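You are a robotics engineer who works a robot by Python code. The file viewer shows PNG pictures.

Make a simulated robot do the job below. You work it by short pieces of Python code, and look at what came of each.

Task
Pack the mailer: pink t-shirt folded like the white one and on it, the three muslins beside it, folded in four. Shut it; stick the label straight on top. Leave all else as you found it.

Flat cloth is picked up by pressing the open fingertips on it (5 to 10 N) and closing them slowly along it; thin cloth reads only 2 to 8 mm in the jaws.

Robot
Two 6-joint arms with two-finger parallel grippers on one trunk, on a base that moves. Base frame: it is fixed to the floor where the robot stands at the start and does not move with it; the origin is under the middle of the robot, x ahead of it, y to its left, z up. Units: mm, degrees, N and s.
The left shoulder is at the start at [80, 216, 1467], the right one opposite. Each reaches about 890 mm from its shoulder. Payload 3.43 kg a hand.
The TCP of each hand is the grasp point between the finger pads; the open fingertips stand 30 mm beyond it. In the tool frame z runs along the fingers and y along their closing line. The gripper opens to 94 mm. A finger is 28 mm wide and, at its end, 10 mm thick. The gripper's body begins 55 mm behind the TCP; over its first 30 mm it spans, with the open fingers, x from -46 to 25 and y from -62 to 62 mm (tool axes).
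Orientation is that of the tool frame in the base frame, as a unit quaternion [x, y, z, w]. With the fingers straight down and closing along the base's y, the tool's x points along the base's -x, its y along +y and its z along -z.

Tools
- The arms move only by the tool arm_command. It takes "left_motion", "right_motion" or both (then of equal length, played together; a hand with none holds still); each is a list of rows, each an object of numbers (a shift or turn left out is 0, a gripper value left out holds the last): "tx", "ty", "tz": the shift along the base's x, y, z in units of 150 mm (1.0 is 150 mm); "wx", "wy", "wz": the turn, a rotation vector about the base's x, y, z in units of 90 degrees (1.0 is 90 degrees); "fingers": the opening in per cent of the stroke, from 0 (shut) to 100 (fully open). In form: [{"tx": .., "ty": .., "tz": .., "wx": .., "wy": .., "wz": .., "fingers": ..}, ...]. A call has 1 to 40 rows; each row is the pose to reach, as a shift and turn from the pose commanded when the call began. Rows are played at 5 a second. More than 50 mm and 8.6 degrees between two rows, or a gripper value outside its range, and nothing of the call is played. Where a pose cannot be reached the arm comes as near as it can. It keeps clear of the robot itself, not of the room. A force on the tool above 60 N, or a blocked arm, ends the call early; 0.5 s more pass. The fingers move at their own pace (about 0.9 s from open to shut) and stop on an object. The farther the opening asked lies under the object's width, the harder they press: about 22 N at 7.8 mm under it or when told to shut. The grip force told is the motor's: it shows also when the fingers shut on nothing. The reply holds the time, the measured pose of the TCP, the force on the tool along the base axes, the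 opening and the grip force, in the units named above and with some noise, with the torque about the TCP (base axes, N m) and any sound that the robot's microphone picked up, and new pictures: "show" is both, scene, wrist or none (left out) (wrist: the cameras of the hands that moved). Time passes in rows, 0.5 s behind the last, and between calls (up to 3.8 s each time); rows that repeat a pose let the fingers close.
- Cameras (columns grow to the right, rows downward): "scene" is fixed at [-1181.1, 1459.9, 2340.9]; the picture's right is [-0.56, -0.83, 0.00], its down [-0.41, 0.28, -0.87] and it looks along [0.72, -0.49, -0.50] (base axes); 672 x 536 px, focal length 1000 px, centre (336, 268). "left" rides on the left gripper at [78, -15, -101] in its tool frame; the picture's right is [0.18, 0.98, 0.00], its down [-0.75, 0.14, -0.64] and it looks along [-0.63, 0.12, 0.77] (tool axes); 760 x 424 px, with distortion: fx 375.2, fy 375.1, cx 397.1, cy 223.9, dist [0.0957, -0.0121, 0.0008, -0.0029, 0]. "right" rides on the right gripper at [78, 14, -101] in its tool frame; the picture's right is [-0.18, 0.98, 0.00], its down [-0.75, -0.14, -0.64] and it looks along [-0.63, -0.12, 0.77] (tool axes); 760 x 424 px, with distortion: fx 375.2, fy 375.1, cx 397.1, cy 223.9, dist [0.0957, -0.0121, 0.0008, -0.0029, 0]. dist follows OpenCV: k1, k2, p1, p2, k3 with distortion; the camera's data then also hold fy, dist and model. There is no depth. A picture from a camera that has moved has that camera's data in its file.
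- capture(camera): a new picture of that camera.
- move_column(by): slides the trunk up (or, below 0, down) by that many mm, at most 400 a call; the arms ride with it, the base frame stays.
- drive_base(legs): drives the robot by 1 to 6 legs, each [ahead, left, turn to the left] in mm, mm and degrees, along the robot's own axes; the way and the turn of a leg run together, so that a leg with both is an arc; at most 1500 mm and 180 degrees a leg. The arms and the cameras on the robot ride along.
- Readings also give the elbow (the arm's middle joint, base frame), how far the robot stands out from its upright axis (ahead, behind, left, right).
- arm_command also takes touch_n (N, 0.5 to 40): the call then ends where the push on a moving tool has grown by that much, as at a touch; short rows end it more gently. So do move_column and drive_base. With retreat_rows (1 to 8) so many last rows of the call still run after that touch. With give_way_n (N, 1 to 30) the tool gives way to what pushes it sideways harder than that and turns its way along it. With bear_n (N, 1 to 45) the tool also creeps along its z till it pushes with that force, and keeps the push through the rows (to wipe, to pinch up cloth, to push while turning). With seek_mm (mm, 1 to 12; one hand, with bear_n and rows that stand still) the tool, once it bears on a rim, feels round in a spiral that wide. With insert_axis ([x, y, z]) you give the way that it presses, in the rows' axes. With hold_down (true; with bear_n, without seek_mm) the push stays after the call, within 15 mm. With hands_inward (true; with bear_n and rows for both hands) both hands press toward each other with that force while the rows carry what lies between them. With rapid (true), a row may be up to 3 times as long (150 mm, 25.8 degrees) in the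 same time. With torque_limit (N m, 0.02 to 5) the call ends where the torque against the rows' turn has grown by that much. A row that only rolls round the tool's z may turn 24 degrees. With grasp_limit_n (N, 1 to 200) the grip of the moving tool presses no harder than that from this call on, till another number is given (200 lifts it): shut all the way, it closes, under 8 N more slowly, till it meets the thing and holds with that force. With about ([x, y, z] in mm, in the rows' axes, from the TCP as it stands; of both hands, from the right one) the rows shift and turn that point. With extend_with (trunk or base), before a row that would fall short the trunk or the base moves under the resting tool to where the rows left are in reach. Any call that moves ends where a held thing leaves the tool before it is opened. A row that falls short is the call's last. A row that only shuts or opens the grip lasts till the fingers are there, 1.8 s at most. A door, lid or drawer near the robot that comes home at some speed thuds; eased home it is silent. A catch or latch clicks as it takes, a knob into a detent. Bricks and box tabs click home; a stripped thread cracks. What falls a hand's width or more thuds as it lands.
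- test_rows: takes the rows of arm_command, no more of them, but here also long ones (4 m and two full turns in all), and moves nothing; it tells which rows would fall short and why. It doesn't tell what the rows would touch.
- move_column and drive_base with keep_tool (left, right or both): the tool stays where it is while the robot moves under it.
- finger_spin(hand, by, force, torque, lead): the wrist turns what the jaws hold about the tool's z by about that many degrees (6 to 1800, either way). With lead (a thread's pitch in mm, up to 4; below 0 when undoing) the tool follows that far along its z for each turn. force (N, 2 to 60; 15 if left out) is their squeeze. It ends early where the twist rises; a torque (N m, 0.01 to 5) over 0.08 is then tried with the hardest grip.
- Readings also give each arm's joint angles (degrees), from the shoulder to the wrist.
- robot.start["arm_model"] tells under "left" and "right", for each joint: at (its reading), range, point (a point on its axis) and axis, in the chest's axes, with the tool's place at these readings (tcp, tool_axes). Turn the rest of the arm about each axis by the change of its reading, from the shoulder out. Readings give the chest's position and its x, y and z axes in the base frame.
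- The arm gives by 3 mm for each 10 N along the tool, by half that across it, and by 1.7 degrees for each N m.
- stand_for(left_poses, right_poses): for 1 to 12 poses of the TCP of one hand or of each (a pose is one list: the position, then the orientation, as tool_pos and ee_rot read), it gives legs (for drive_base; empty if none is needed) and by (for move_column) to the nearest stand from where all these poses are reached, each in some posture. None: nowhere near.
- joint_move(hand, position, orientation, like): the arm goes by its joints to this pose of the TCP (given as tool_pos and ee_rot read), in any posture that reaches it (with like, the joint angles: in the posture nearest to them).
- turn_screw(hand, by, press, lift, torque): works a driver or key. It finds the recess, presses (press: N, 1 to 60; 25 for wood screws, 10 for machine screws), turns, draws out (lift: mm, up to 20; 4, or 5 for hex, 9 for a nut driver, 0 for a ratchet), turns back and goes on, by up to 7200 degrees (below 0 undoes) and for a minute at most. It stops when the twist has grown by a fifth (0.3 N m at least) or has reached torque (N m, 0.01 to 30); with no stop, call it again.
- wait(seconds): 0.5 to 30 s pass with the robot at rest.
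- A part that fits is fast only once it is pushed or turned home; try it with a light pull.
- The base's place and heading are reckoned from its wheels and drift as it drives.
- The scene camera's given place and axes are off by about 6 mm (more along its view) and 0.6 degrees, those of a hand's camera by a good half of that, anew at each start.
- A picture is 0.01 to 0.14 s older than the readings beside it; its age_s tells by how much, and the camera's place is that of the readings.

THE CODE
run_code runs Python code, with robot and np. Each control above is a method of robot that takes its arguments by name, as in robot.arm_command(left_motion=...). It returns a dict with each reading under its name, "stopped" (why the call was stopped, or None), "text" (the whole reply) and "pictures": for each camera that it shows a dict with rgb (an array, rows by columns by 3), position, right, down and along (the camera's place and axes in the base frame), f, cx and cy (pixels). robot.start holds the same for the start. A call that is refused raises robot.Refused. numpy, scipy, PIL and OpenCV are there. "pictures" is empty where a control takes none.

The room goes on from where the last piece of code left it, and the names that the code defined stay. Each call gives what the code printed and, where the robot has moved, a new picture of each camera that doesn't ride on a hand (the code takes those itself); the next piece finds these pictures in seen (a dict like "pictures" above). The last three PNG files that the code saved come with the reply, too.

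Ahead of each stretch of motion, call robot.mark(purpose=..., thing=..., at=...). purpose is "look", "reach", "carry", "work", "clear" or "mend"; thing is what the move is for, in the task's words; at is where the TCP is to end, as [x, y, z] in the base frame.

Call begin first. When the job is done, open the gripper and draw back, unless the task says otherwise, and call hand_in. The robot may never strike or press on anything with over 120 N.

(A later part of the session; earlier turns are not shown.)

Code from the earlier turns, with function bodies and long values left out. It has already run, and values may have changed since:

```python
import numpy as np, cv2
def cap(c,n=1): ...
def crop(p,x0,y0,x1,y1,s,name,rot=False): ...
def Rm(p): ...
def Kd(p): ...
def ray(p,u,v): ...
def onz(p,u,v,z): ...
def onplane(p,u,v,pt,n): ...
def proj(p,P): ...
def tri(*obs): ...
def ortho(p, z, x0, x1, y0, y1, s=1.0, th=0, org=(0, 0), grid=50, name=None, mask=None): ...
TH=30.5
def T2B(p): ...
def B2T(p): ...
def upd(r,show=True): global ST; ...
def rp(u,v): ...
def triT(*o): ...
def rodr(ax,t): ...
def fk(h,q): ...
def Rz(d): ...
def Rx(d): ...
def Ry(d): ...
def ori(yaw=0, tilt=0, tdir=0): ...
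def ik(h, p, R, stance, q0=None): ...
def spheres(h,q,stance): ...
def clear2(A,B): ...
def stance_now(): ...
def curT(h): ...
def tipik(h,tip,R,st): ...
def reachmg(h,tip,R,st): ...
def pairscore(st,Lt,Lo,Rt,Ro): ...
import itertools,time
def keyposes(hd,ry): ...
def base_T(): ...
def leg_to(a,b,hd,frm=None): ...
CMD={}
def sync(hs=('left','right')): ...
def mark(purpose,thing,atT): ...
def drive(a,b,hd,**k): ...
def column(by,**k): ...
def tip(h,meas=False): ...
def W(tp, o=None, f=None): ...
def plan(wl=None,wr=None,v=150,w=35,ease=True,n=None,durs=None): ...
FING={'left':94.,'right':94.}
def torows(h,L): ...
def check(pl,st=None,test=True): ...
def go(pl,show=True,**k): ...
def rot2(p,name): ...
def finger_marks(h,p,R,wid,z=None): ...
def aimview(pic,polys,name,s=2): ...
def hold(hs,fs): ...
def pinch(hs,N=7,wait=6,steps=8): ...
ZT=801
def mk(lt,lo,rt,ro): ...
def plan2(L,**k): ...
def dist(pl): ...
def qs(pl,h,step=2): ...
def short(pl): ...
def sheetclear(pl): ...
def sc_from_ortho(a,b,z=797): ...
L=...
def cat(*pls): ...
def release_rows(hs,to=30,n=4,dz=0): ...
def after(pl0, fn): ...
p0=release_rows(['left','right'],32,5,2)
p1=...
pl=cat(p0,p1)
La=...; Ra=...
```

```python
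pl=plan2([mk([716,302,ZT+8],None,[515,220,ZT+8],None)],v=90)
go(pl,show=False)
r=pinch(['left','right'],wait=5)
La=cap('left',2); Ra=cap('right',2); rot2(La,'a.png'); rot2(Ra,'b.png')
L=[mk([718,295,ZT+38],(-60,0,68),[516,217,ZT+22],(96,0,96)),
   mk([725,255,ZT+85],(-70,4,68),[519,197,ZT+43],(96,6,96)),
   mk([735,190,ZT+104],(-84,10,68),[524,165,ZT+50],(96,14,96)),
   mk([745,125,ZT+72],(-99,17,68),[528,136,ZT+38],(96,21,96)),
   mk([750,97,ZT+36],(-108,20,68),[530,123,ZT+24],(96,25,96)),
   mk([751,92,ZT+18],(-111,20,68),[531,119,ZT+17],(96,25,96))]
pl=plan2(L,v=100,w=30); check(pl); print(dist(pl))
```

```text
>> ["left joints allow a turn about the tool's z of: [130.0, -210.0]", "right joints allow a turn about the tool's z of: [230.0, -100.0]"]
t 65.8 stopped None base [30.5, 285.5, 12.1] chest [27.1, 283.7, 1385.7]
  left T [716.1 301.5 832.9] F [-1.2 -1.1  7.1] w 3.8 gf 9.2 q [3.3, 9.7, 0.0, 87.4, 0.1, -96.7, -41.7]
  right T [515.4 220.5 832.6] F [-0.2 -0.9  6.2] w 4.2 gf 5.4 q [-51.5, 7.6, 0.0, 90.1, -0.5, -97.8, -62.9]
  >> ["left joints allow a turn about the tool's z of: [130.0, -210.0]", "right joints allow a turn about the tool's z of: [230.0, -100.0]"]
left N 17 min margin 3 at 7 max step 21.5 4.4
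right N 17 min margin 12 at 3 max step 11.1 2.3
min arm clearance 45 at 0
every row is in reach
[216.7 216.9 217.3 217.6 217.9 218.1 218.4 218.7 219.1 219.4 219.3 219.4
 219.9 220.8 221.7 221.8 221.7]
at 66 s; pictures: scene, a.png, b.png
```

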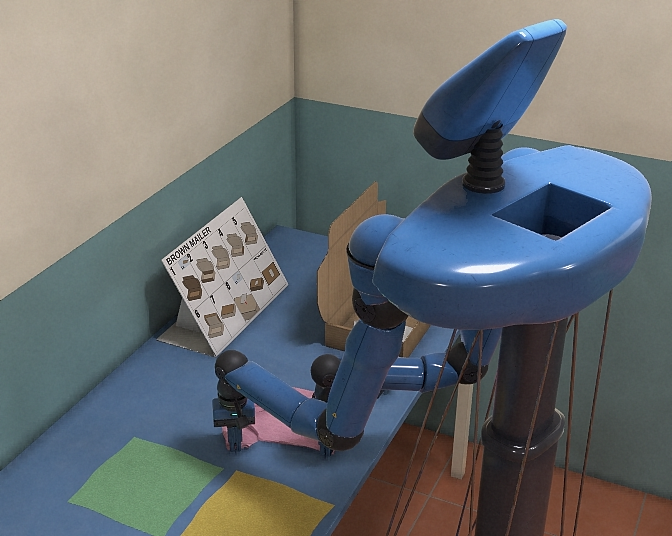

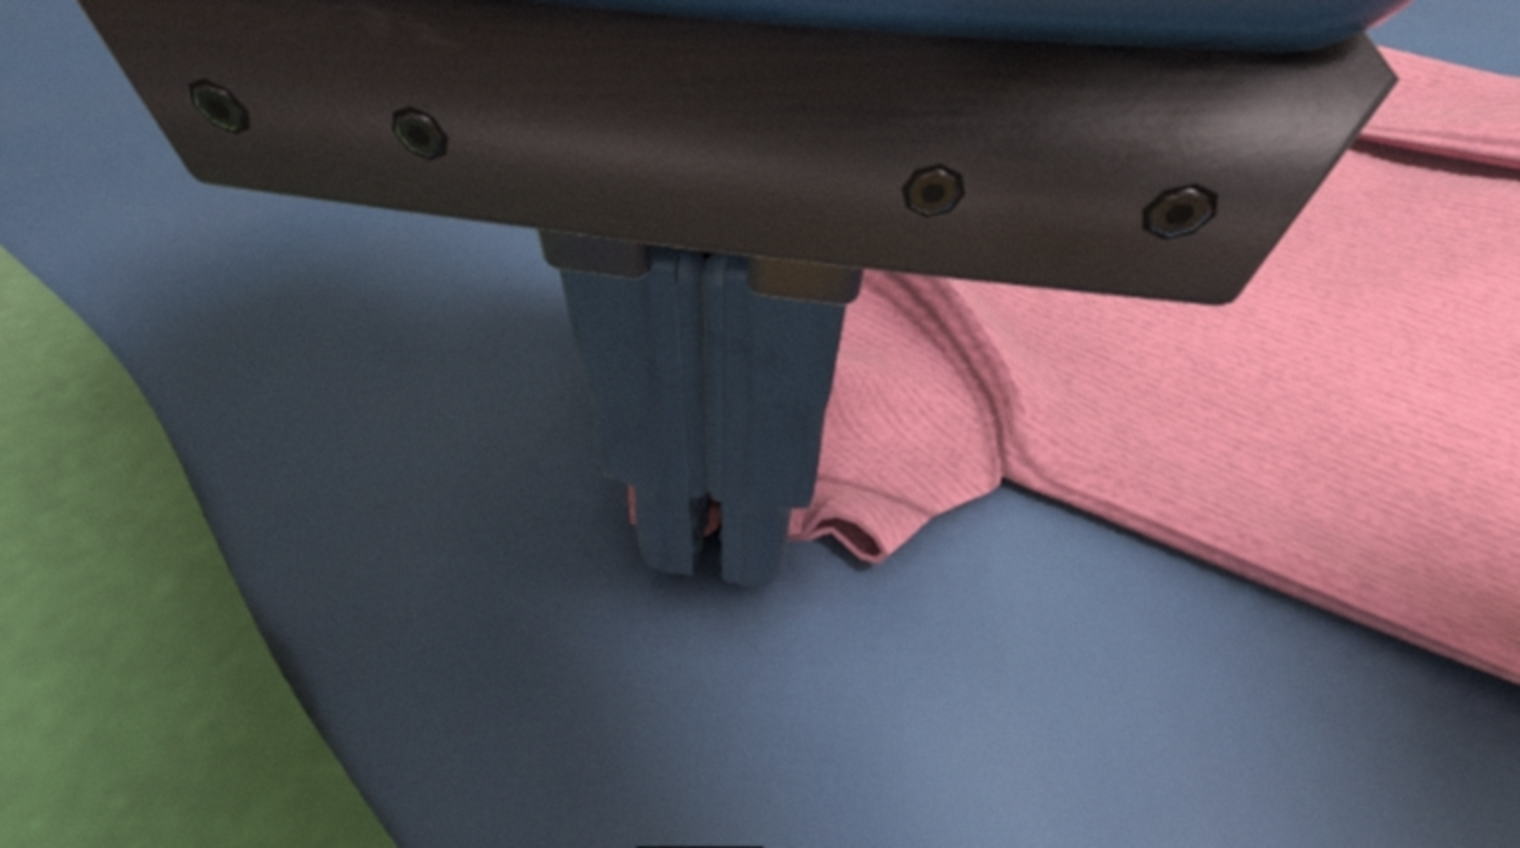

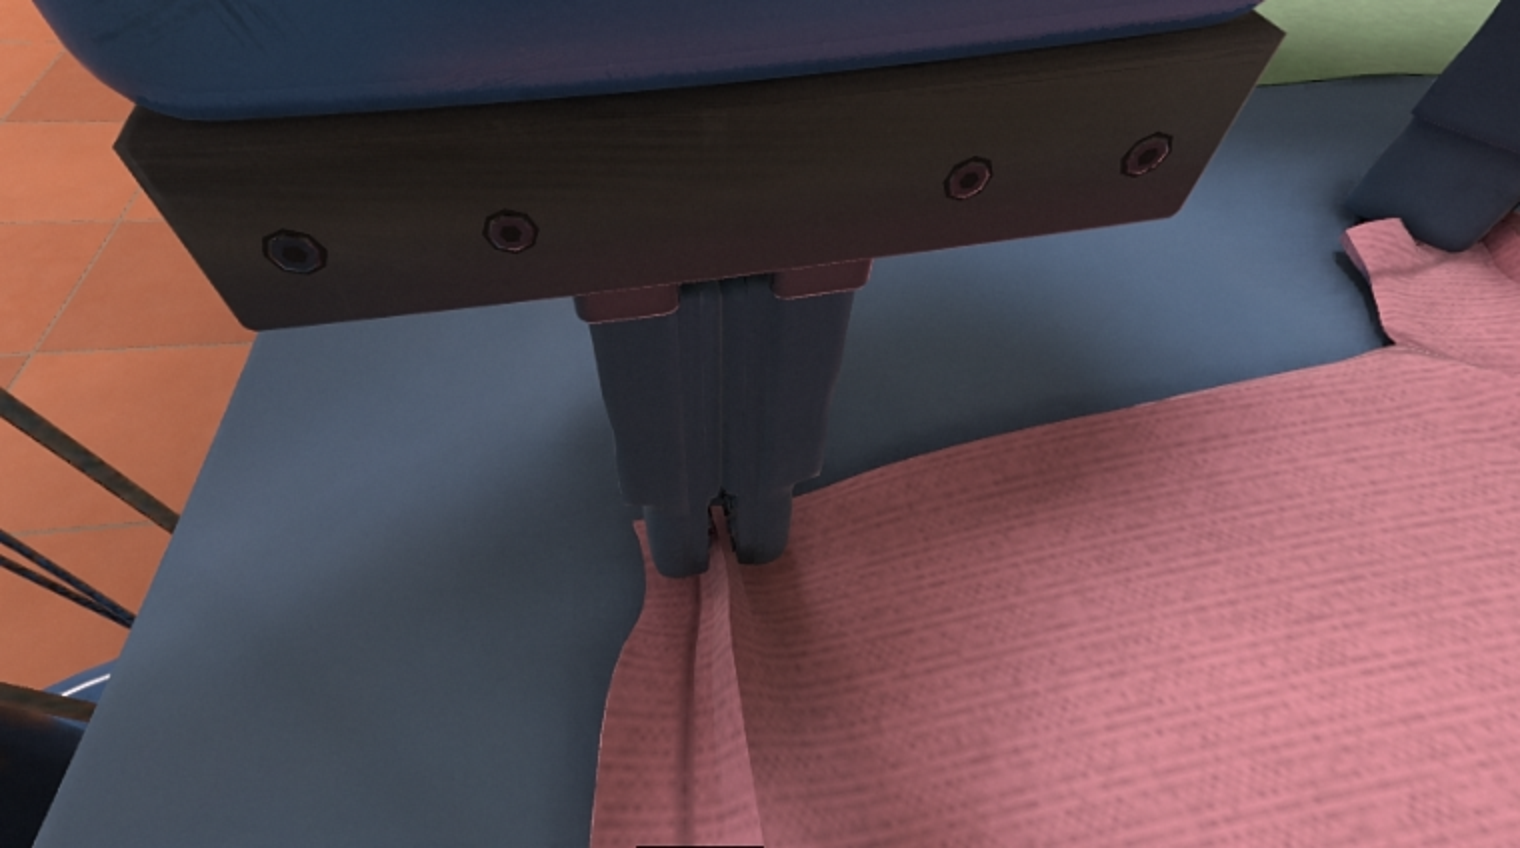

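```python
mark('work','pink t-shirt',pl['left'][-1][0])
r=go(pl)
La=cap('left',2); Ra=cap('right',2); rot2(La,'a.png'); rot2(Ra,'b.png'); Sa=cap('scene',4); crop(Sa,215,335,385,465,8,'c.png')
```

```text
t 69.7 stopped None base [30.5, 285.5, 12.1] chest [28.5, 284.7, 1385.7]
  left T [746.5  82.9 843.6] F [-0.2 -0.9  1.6] w 3.8 gf 8.8 q [-25.6, 39.9, 0.0, 39.3, -18.5, -87.3, -65.0]
  right T [532.1 105.6 841.8] F [ 0.   0.2 -1.6] w 3.8 gf 6.2 q [-21.2, 1.5, 0.0, 95.7, 25.3, -98.3, -89.9]
  >> ["left joints allow a turn about the tool's z of: [100.0, -230.0]", "right joints allow a turn about the tool's z of: [260.0, -80.0]"]
at 70 s; pictures: scene, a.png, b.png, c.png
```

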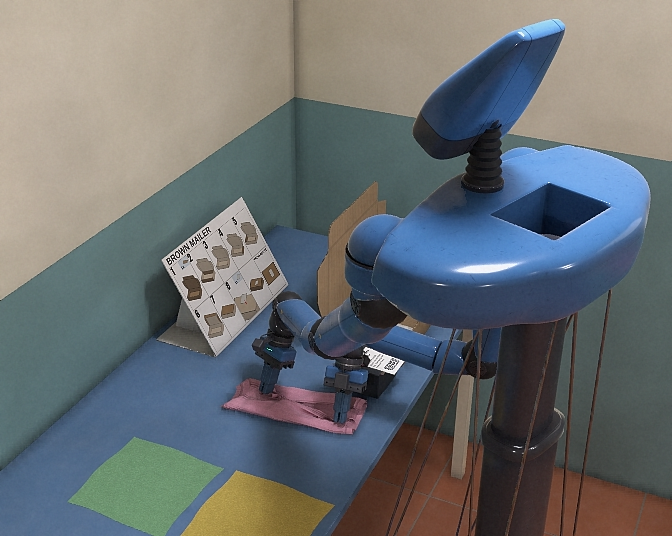

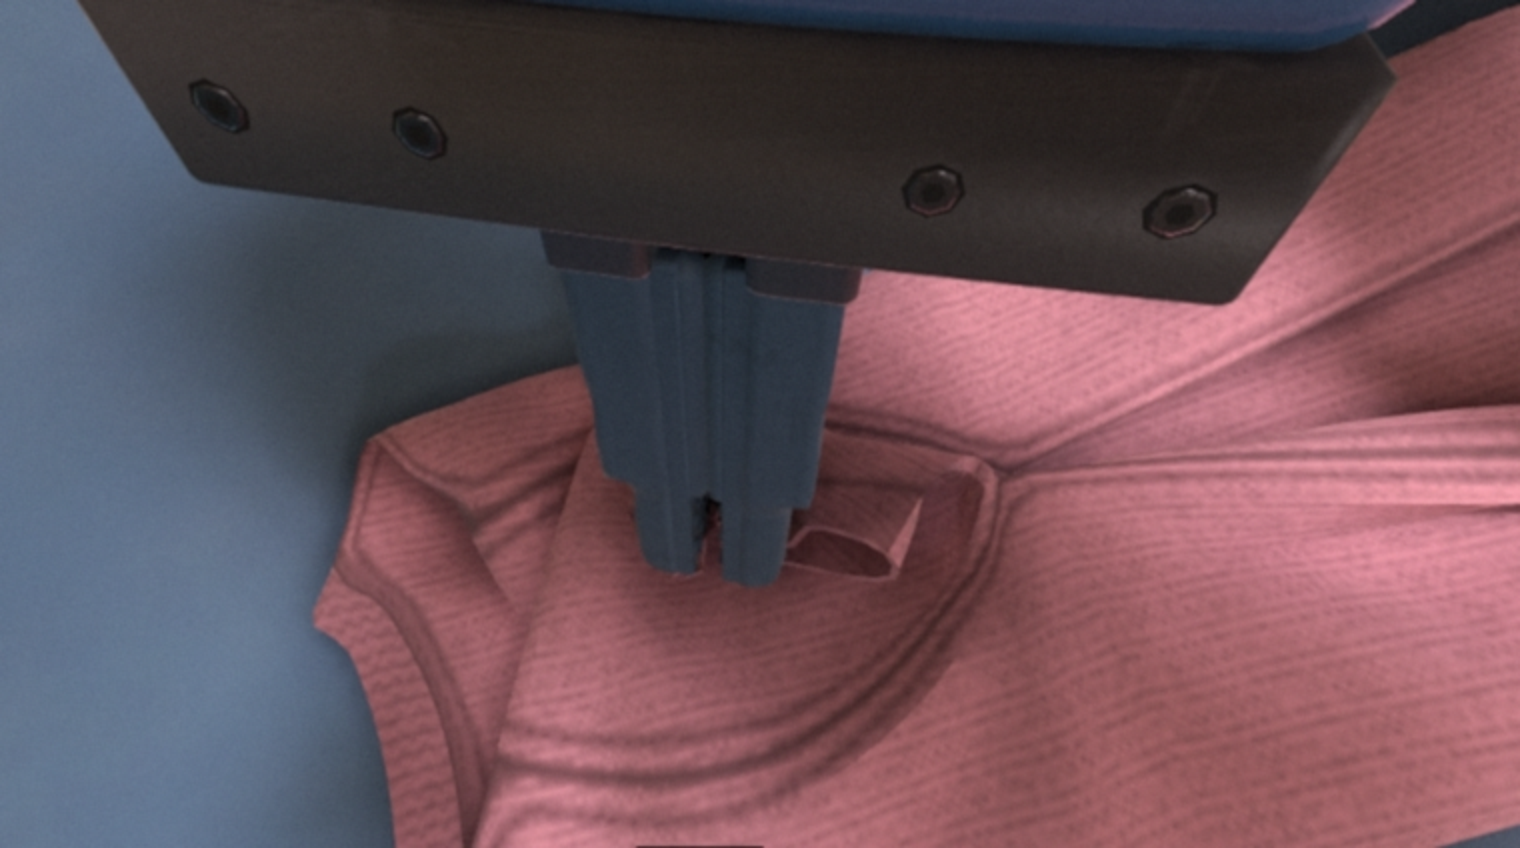

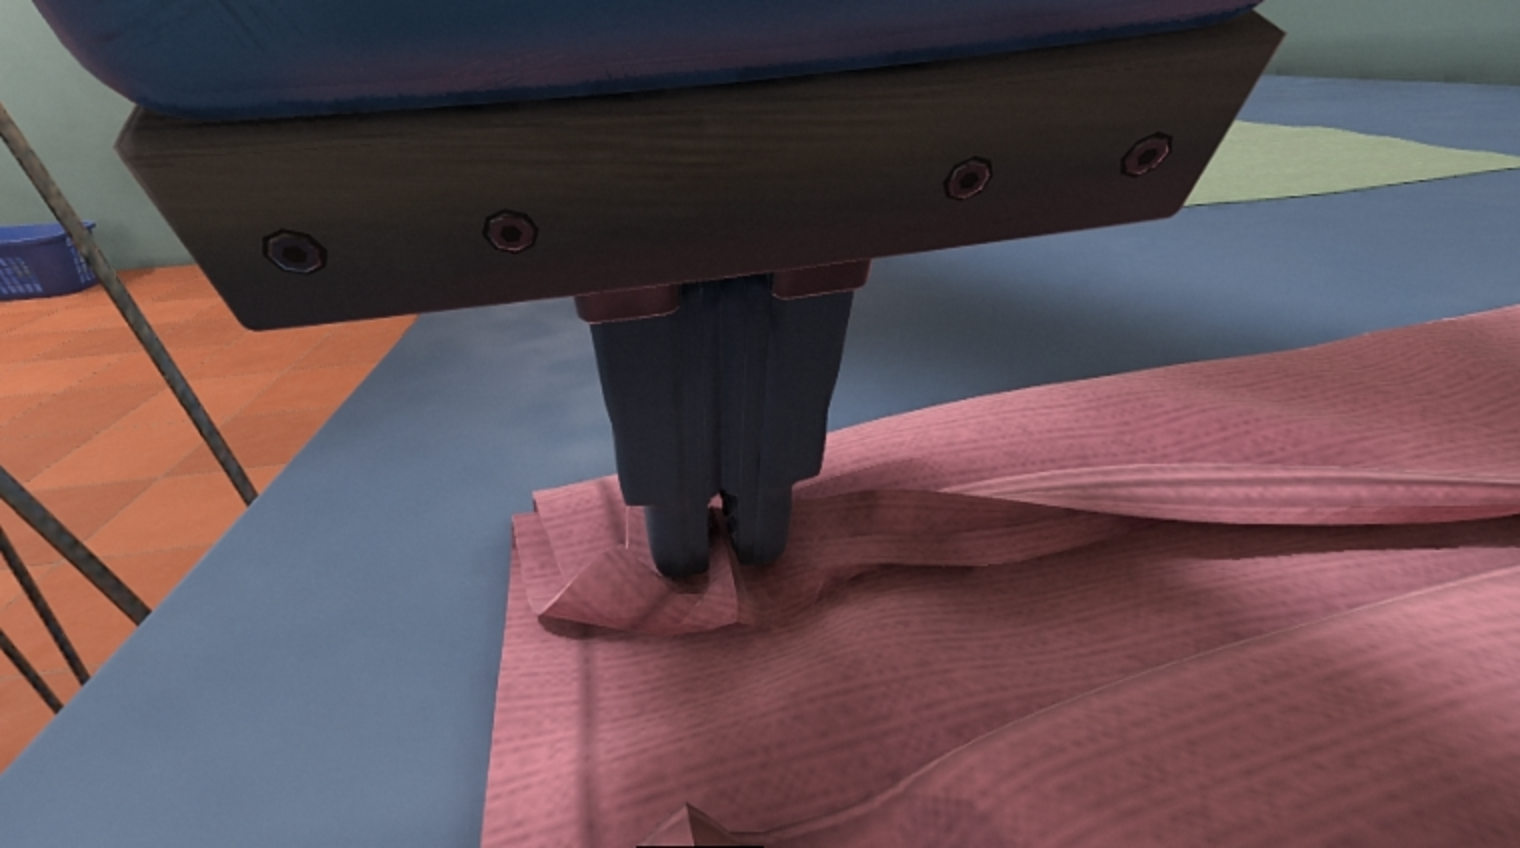

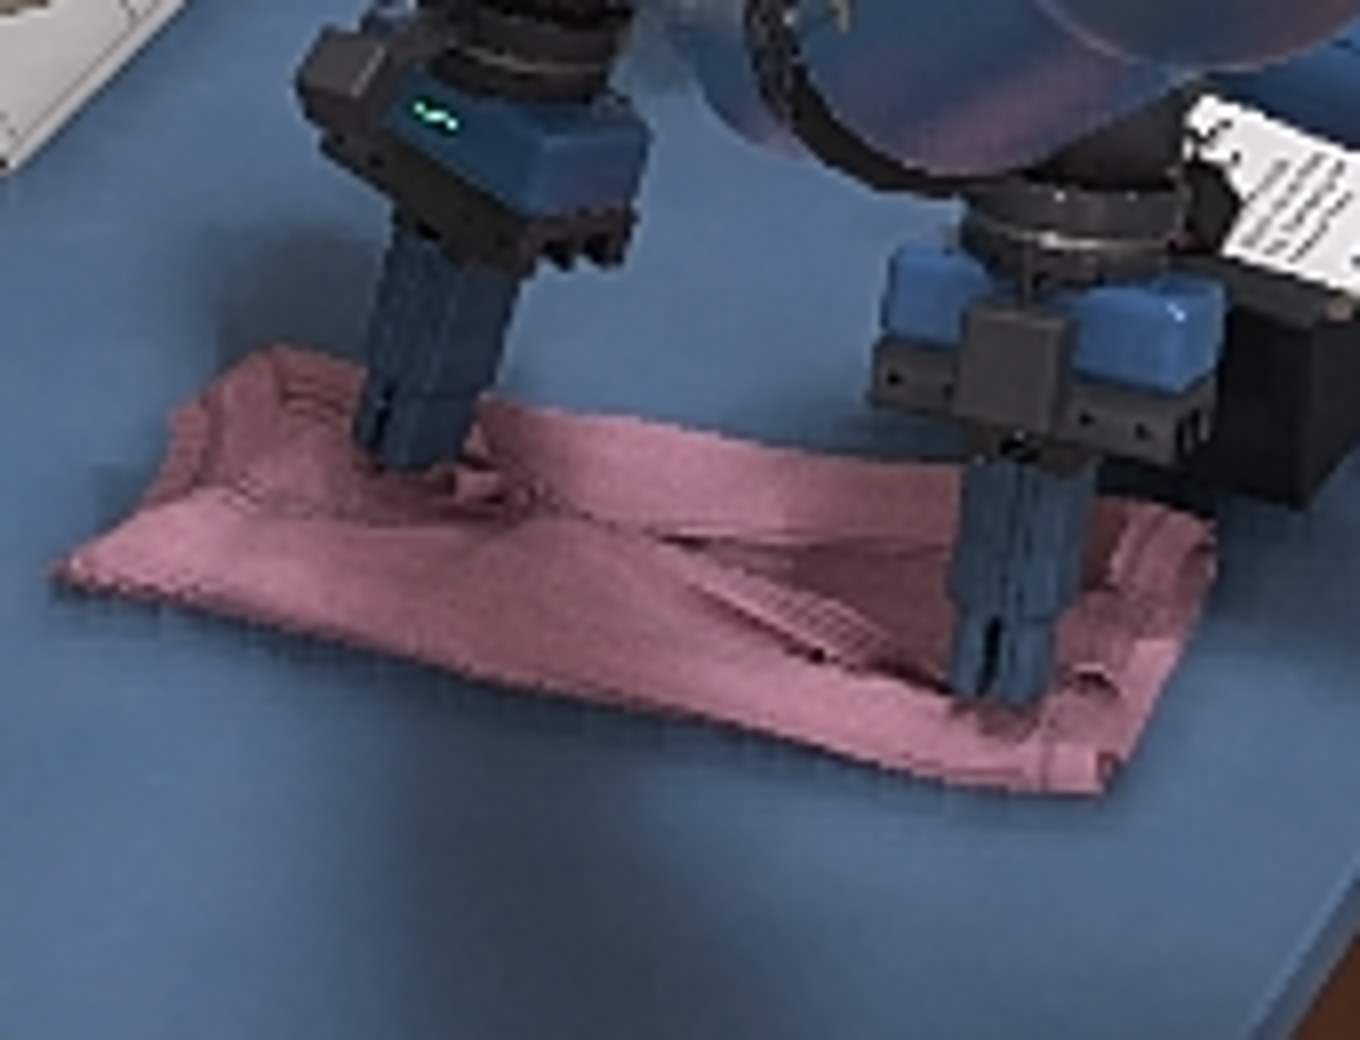

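```python
ortho(Sa,801,450,900,-100,300,2.6,th=TH,name='c.png',grid=25)
print([B2T(onz(La,*rp(*uv),808)) for uv in[(370,438),(580,367),(315,625),(1400,846),(1519,823)]])
print([B2T(onz(Ra,*rp(*uv),811)) for uv in[(535,492),(513,517),(830,432),(1100,372),(1519,306)]])
```

```text
[array([824.4,  57.1, 808. ]), array([776.3,  50.3, 808. ]), array([836.1,  95. , 808. ]), array([653. , 165.3, 808. ]), array([634.5, 164.6, 808. ])]
[array([488.1, 141.2, 811. ]), array([485. , 131.7, 811. ]), array([558.8, 155.4, 811. ]), array([633.7, 173.9, 811. ]), array([748.8, 188.7, 811. ])]
at 70 s; pictures: c.png
```

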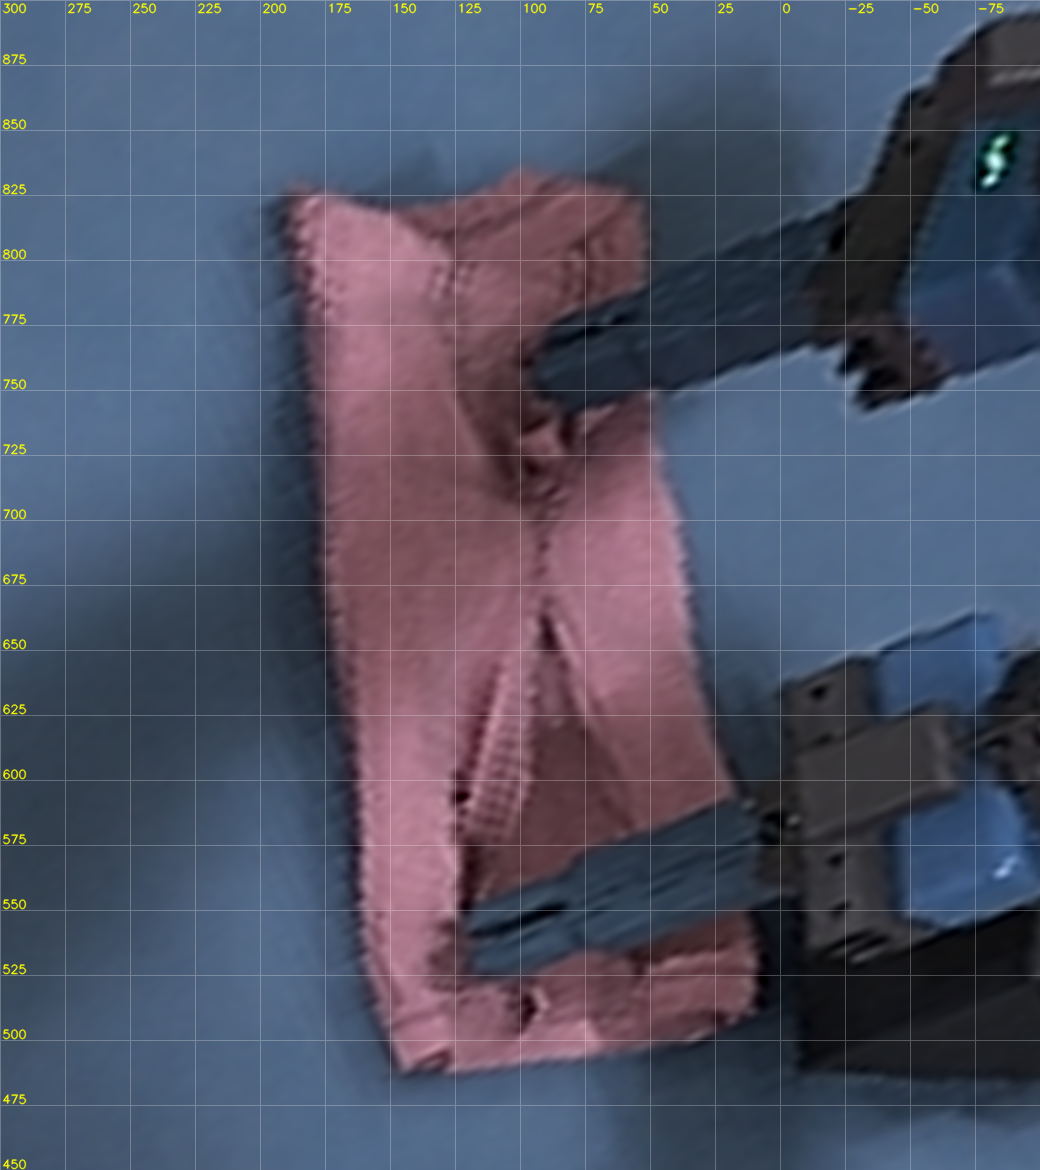

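```python
L=[mk([748,122,ZT+52],(-105,16,68),[529,130,ZT+29],(96,22,96)),
   mk([740,180,ZT+72],(-93,9,68),[526,150,ZT+38],(96,17,96)),
   mk([734,220,ZT+58],(-84,4,68),[524,162,ZT+38],(96,14,96)),
   mk([738,185,ZT+70],(-92,10,68),[526,148,ZT+36],(96,18,96)),
   mk([744,142,ZT+48],(-103,19,68),[529,130,ZT+26],(96,23,96)),
   mk([746,123,ZT+19],(-109,24,68),[530,121,ZT+16],(96,25,96))]
pl=plan2(L,v=100,w=30); check(pl); print(dist(pl))
if 'every row' in short(pl):
    mark('mend','pink t-shirt',pl['left'][-1][0])
    r=go(pl)
    La=cap('left',2); Ra=cap('right',2); rot2(La,'a.png'); rot2(Ra,'b.png'); Sa=cap('scene',4); ortho(Sa,801,450,900,-100,300,2.6,th=TH,name='c.png',grid=25)
```

```text
left N 16 min margin 10 at 5 max step 24.2 5.4
right N 16 min margin 14 at 4 max step 9.5 2.0
min arm clearance 47 at 15
every row is in reach
[221.4 220.9 220.4 219.8 219.1 218.8 218.6 218.5 218.7 218.1 217.8 217.2
 216.6 216.3 216.  216. ]
t 73.4 stopped None base [30.5, 285.5, 12.1] chest [28.5, 284.7, 1385.7]
  left T [741.2 112.1 844.1] F [0.5 0.1 0.4] w 3.8 gf 8.3 q [-25.1, 35.0, 0.0, 47.4, -22.4, -91.8, -64.4]
  right T [531.6 107.6 840.9] F [ 0.2 -1.4 -1.3] w 3.8 gf 6.1 q [-21.5, 1.4, 0.0, 95.7, 25.3, -98.0, -89.8]
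  >> ["left joints allow a turn about the tool's z of: [100.0, -230.0]", "right joints allow a turn about the tool's z of: [260.0, -80.0]"]
at 73 s; pictures: scene, a.png, b.png, c.png
```

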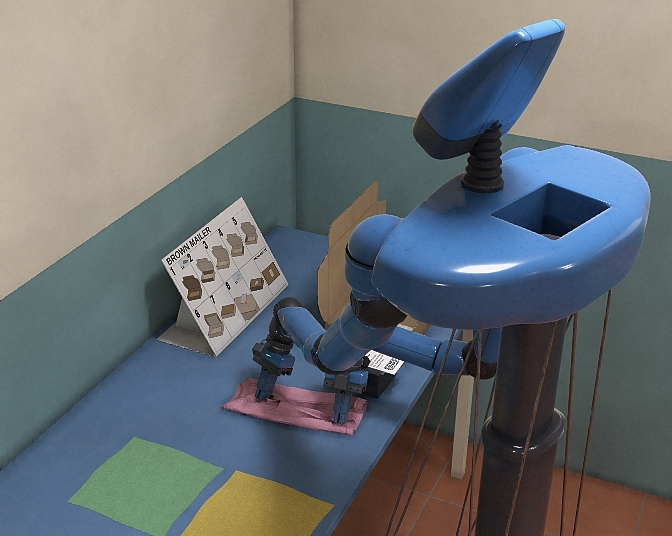

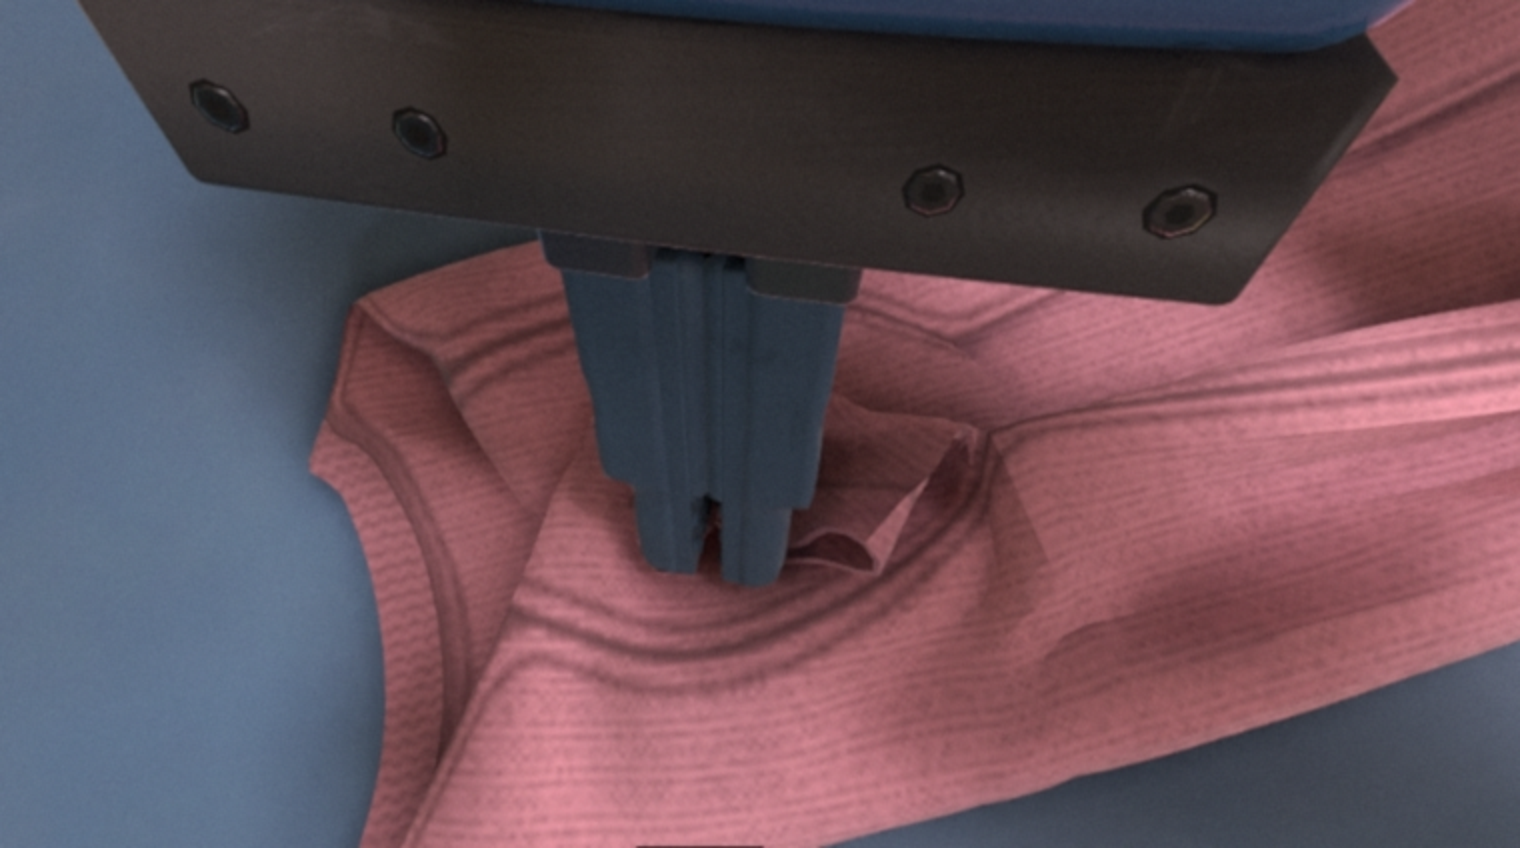

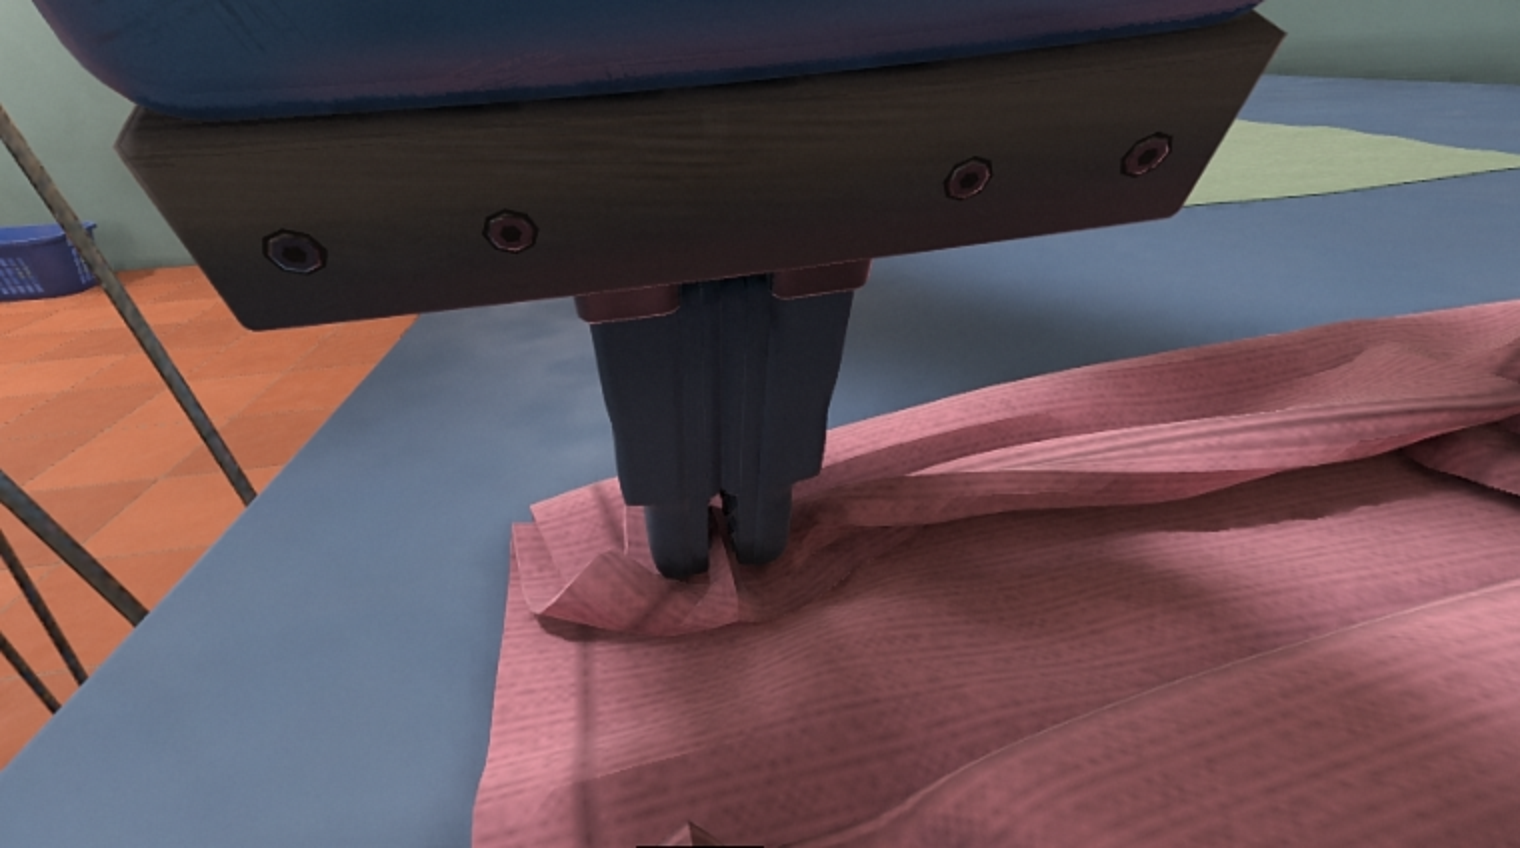

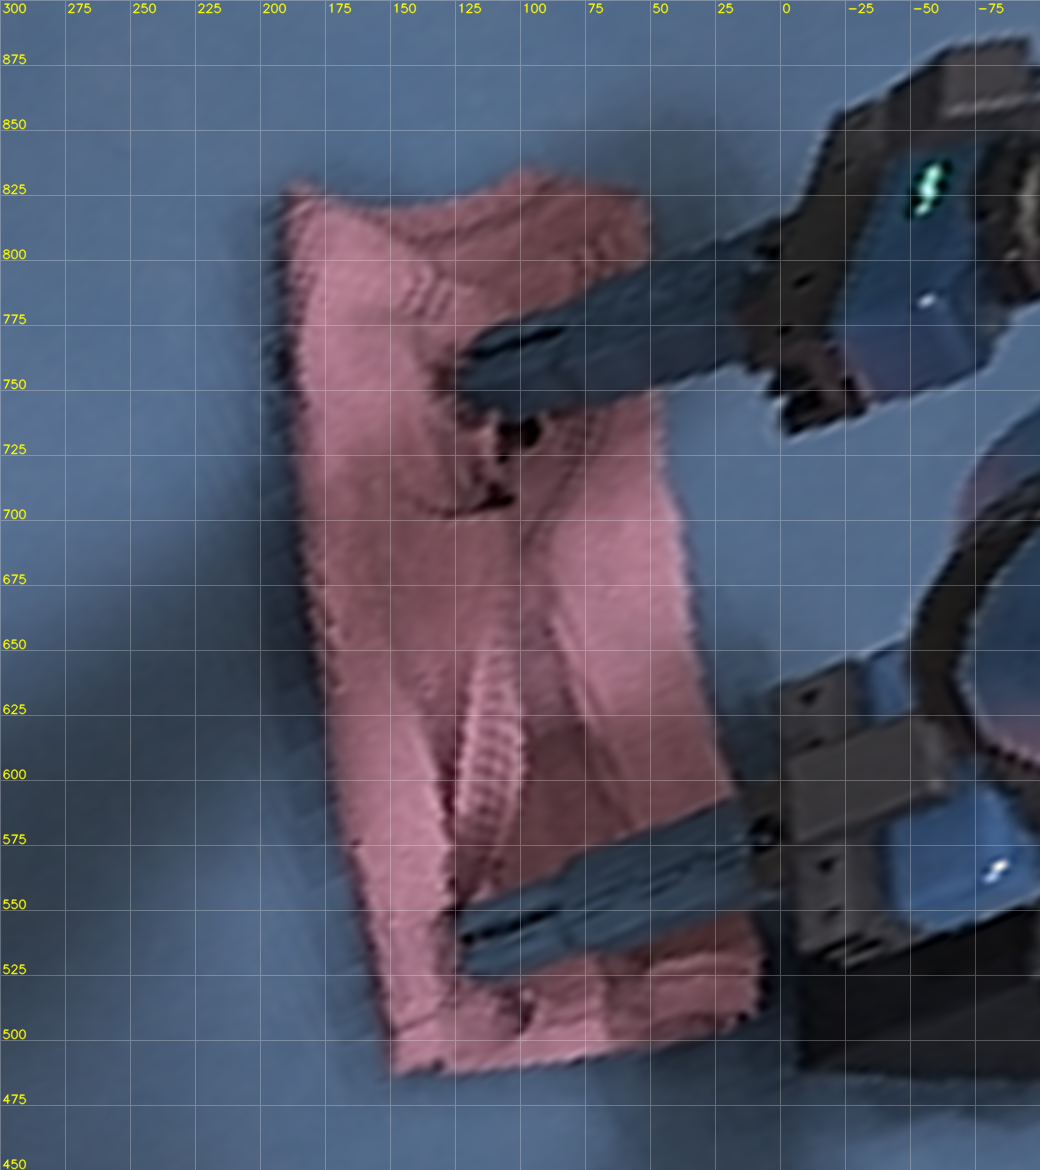

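```python
pl=plan2([(W([745,119,ZT+21],None,14),W([530,118,ZT+18],None,14)),
          (W([742,108,ZT+25],None,32),W([531,108,ZT+21],None,32)),
          (W([735,88,ZT+36],None,32),W([532,88,ZT+33],(96,20,96),32)),
          (W([715,90,ZT+95],(-100,12,68),32),W([528,60,ZT+95],(96,5,96),32))],durs=[.4,.5,.5,.8])
check(pl)
mark('clear','pink t-shirt',pl['left'][-1][0])
r=go(pl)
La=cap('left',2); Ra=cap('right',2); rot2(La,'a.png'); rot2(Ra,'b.png'); Sa=cap('scene',4); crop(Sa,215,335,385,465,8,'c.png')
```

```text
left N 13 min margin 8 at 12 max step 17.6 3.5
right N 13 min margin -1 at 12 max step 18.0 3.5
min arm clearance 30 at 7
every row is in reach
t 76.9 stopped None base [30.5, 285.5, 12.1] chest [28.7, 284.8, 1385.7]
  left T [712.1  84.8 921.4] F [ 0.1 -1.1 -0.9] w 31.5 gf 0.0 q [-25.3, 29.9, 0.0, 72.4, -11.8, -107.0, -59.3]
  right T [528.4  56.9 921.6] F [-0.9  0.5 -2.2] w 31.5 gf 0.0 q [-24.3, 2.3, 0.0, 112.7, 5.9, -114.9, -87.6]
  >> ["left joints allow a turn about the tool's z of: [110.0, -230.0]", "right joints allow a turn about the tool's z of: [260.0, -80.0]"]
at 77 s; pictures: scene, a.png, b.png, c.png
```

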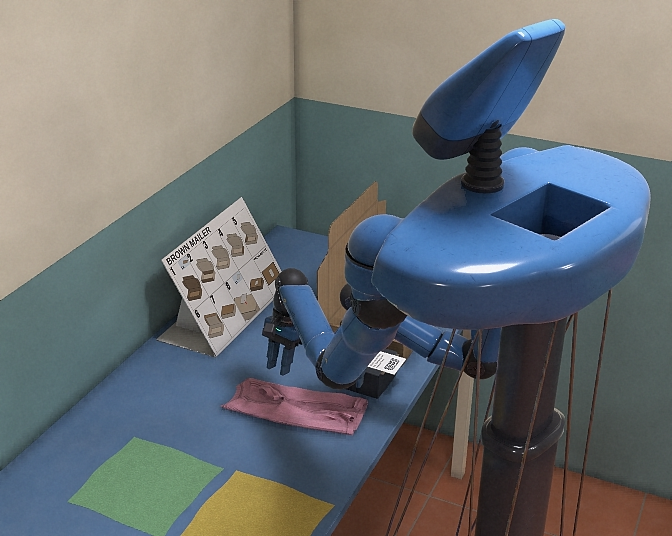

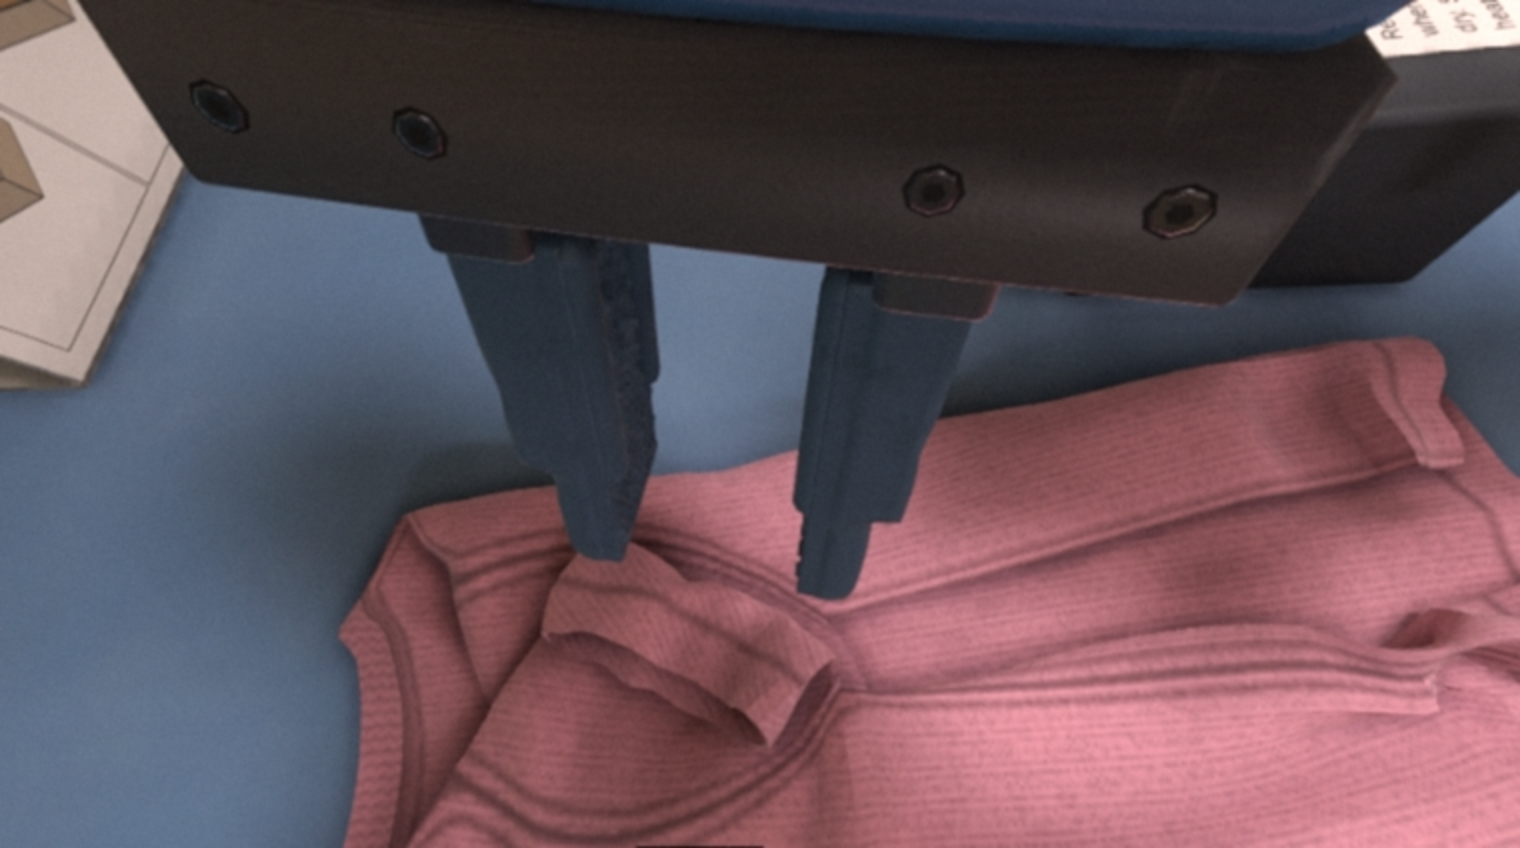

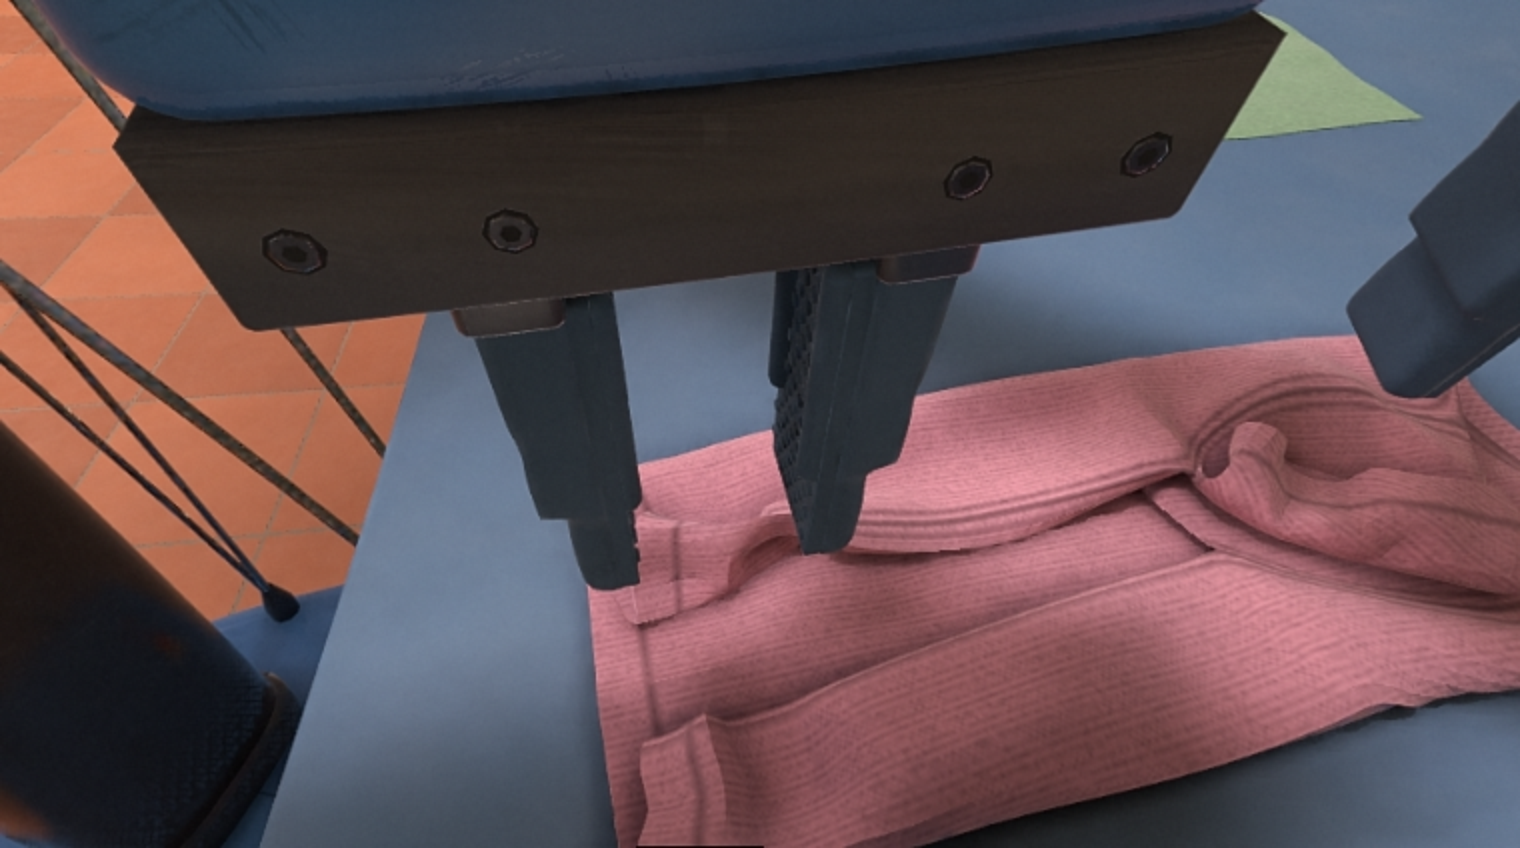

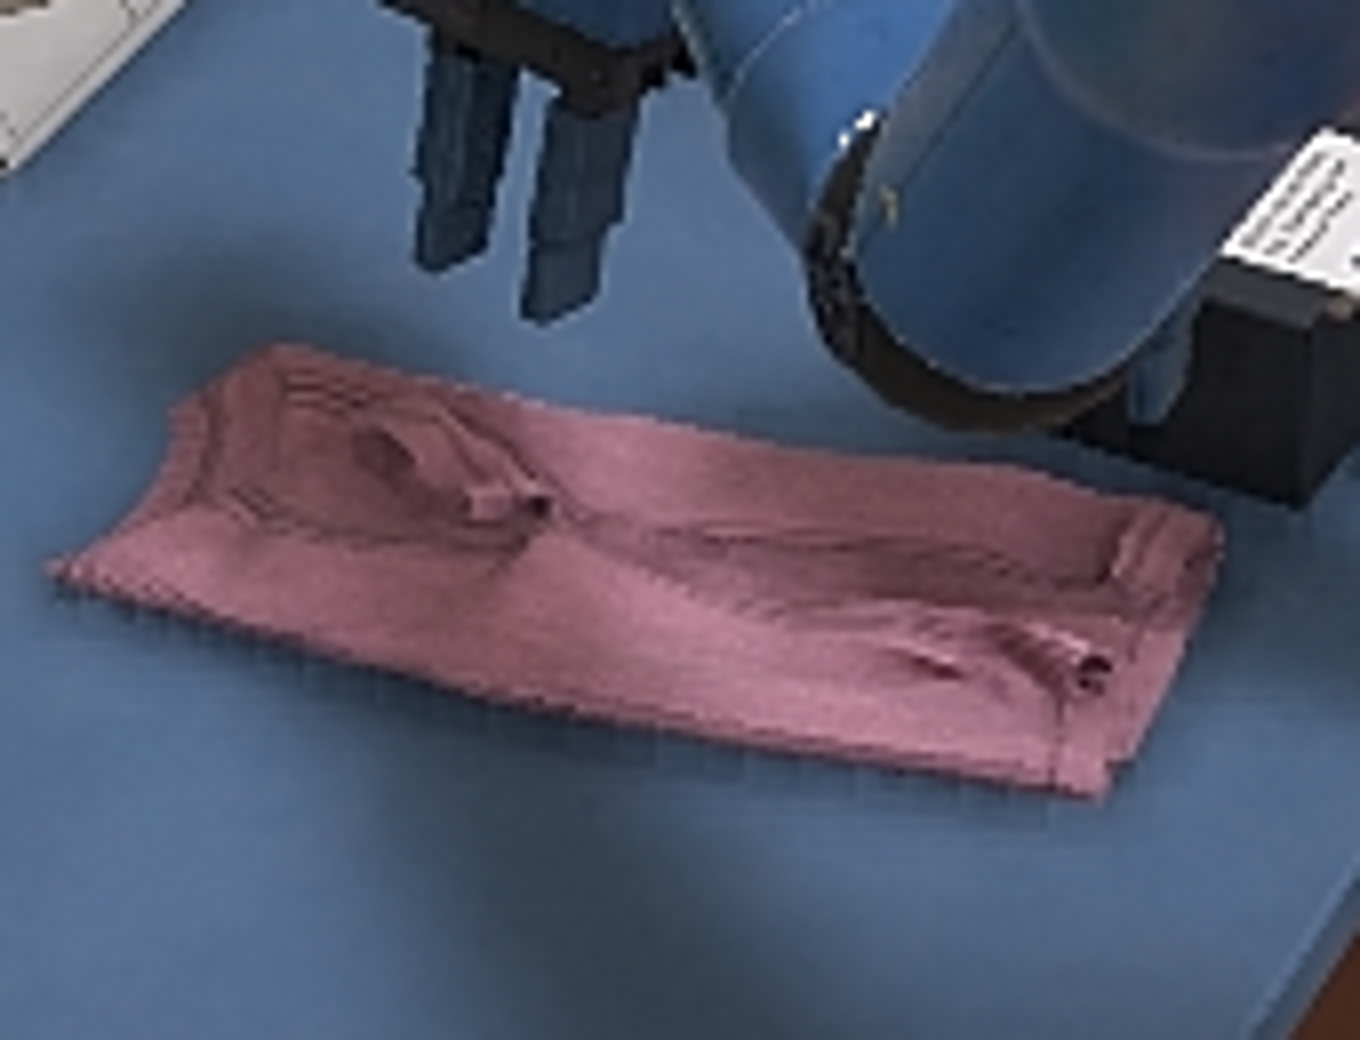

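```python
ortho(Sa,801,450,900,-100,300,2.6,th=TH,name='c.png',grid=25)
ortho(Ra,807,450,900,-100,300,2.6,th=TH,name='b.png',grid=25)
AX=6.7; O=np.array([496,81,0.])
def SP(u,v,h): return O+Rz(AX)@np.array([u,v,0])+[0,0,ZT+h]
def kp(tl):
    return [(SP(13,64,2),[(AX-90,0,0)],SP(13,-64,2),[(AX+90,0,0)]),
            (SP(70,64,95),[(AX-90,t,AX) for t in(0,10,20)],SP(70,-64,95),[(AX+90,t,AX) for t in(0,10,20)]),
            (SP(170,64,135),[(AX-90,t,AX) for t in(0,10,20)],SP(170,-64,135),[(AX+90,t,AX) for t in(0,10,20)]),
            (SP(300,64,20),[(AX-90,tl,AX+180)],SP(300,-64,20),[(AX+90,tl,AX+180)])]
for tl in(0,15,25,35):
    res=[]
    for u,z in itertools.product(range(-360,-200,20),range(1300,1510,20)):
        b=SP(u,0,0); st=(b[0],b[1],AX,z); sc=[pairscore(st,*k) for k in kp(tl)]
        res.append((min(min(s[3],s[4]) for s in sc),st,sc))
    res.sort(key=lambda x:-x[0]); x=res[0]; print(tl,x[0],np.array(x[1]),[s[3:] for s in x[2]], tipik('left',SP(13,64,2),ori(AX-90),x[1])[0])
```

```text
0 19 [ 277.5   55.3    6.7 1440. ] [(28, 28, 32), (22, 19, 33), (21, 21, 32), (28, 28, 32)] [-44.7 -21.7 109.    0.  -87.3 -45.3]
15 19 [ 277.5   55.3    6.7 1440. ] [(28, 28, 32), (22, 19, 33), (21, 21, 32), (23, 23, 32)] [-44.7 -21.7 109.    0.  -87.3 -45.3]
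25 11 [ 277.5   55.3    6.7 1400. ] [(21, 21, 32), (15, 11, 33), (13, 13, 32), (15, 15, 32)] [-44.7 -22.4 116.7   0.  -94.3 -45.3]
35 1 [ 277.5   55.3    6.7 1340. ] [(10, 10, 32), (6, 6, 32), (1, 1, 32), (6, 6, 32)] [ -44.7  -21.8  127.1    0.  -105.2  -45.3]
at 77 s; pictures: c.png, b.png
```

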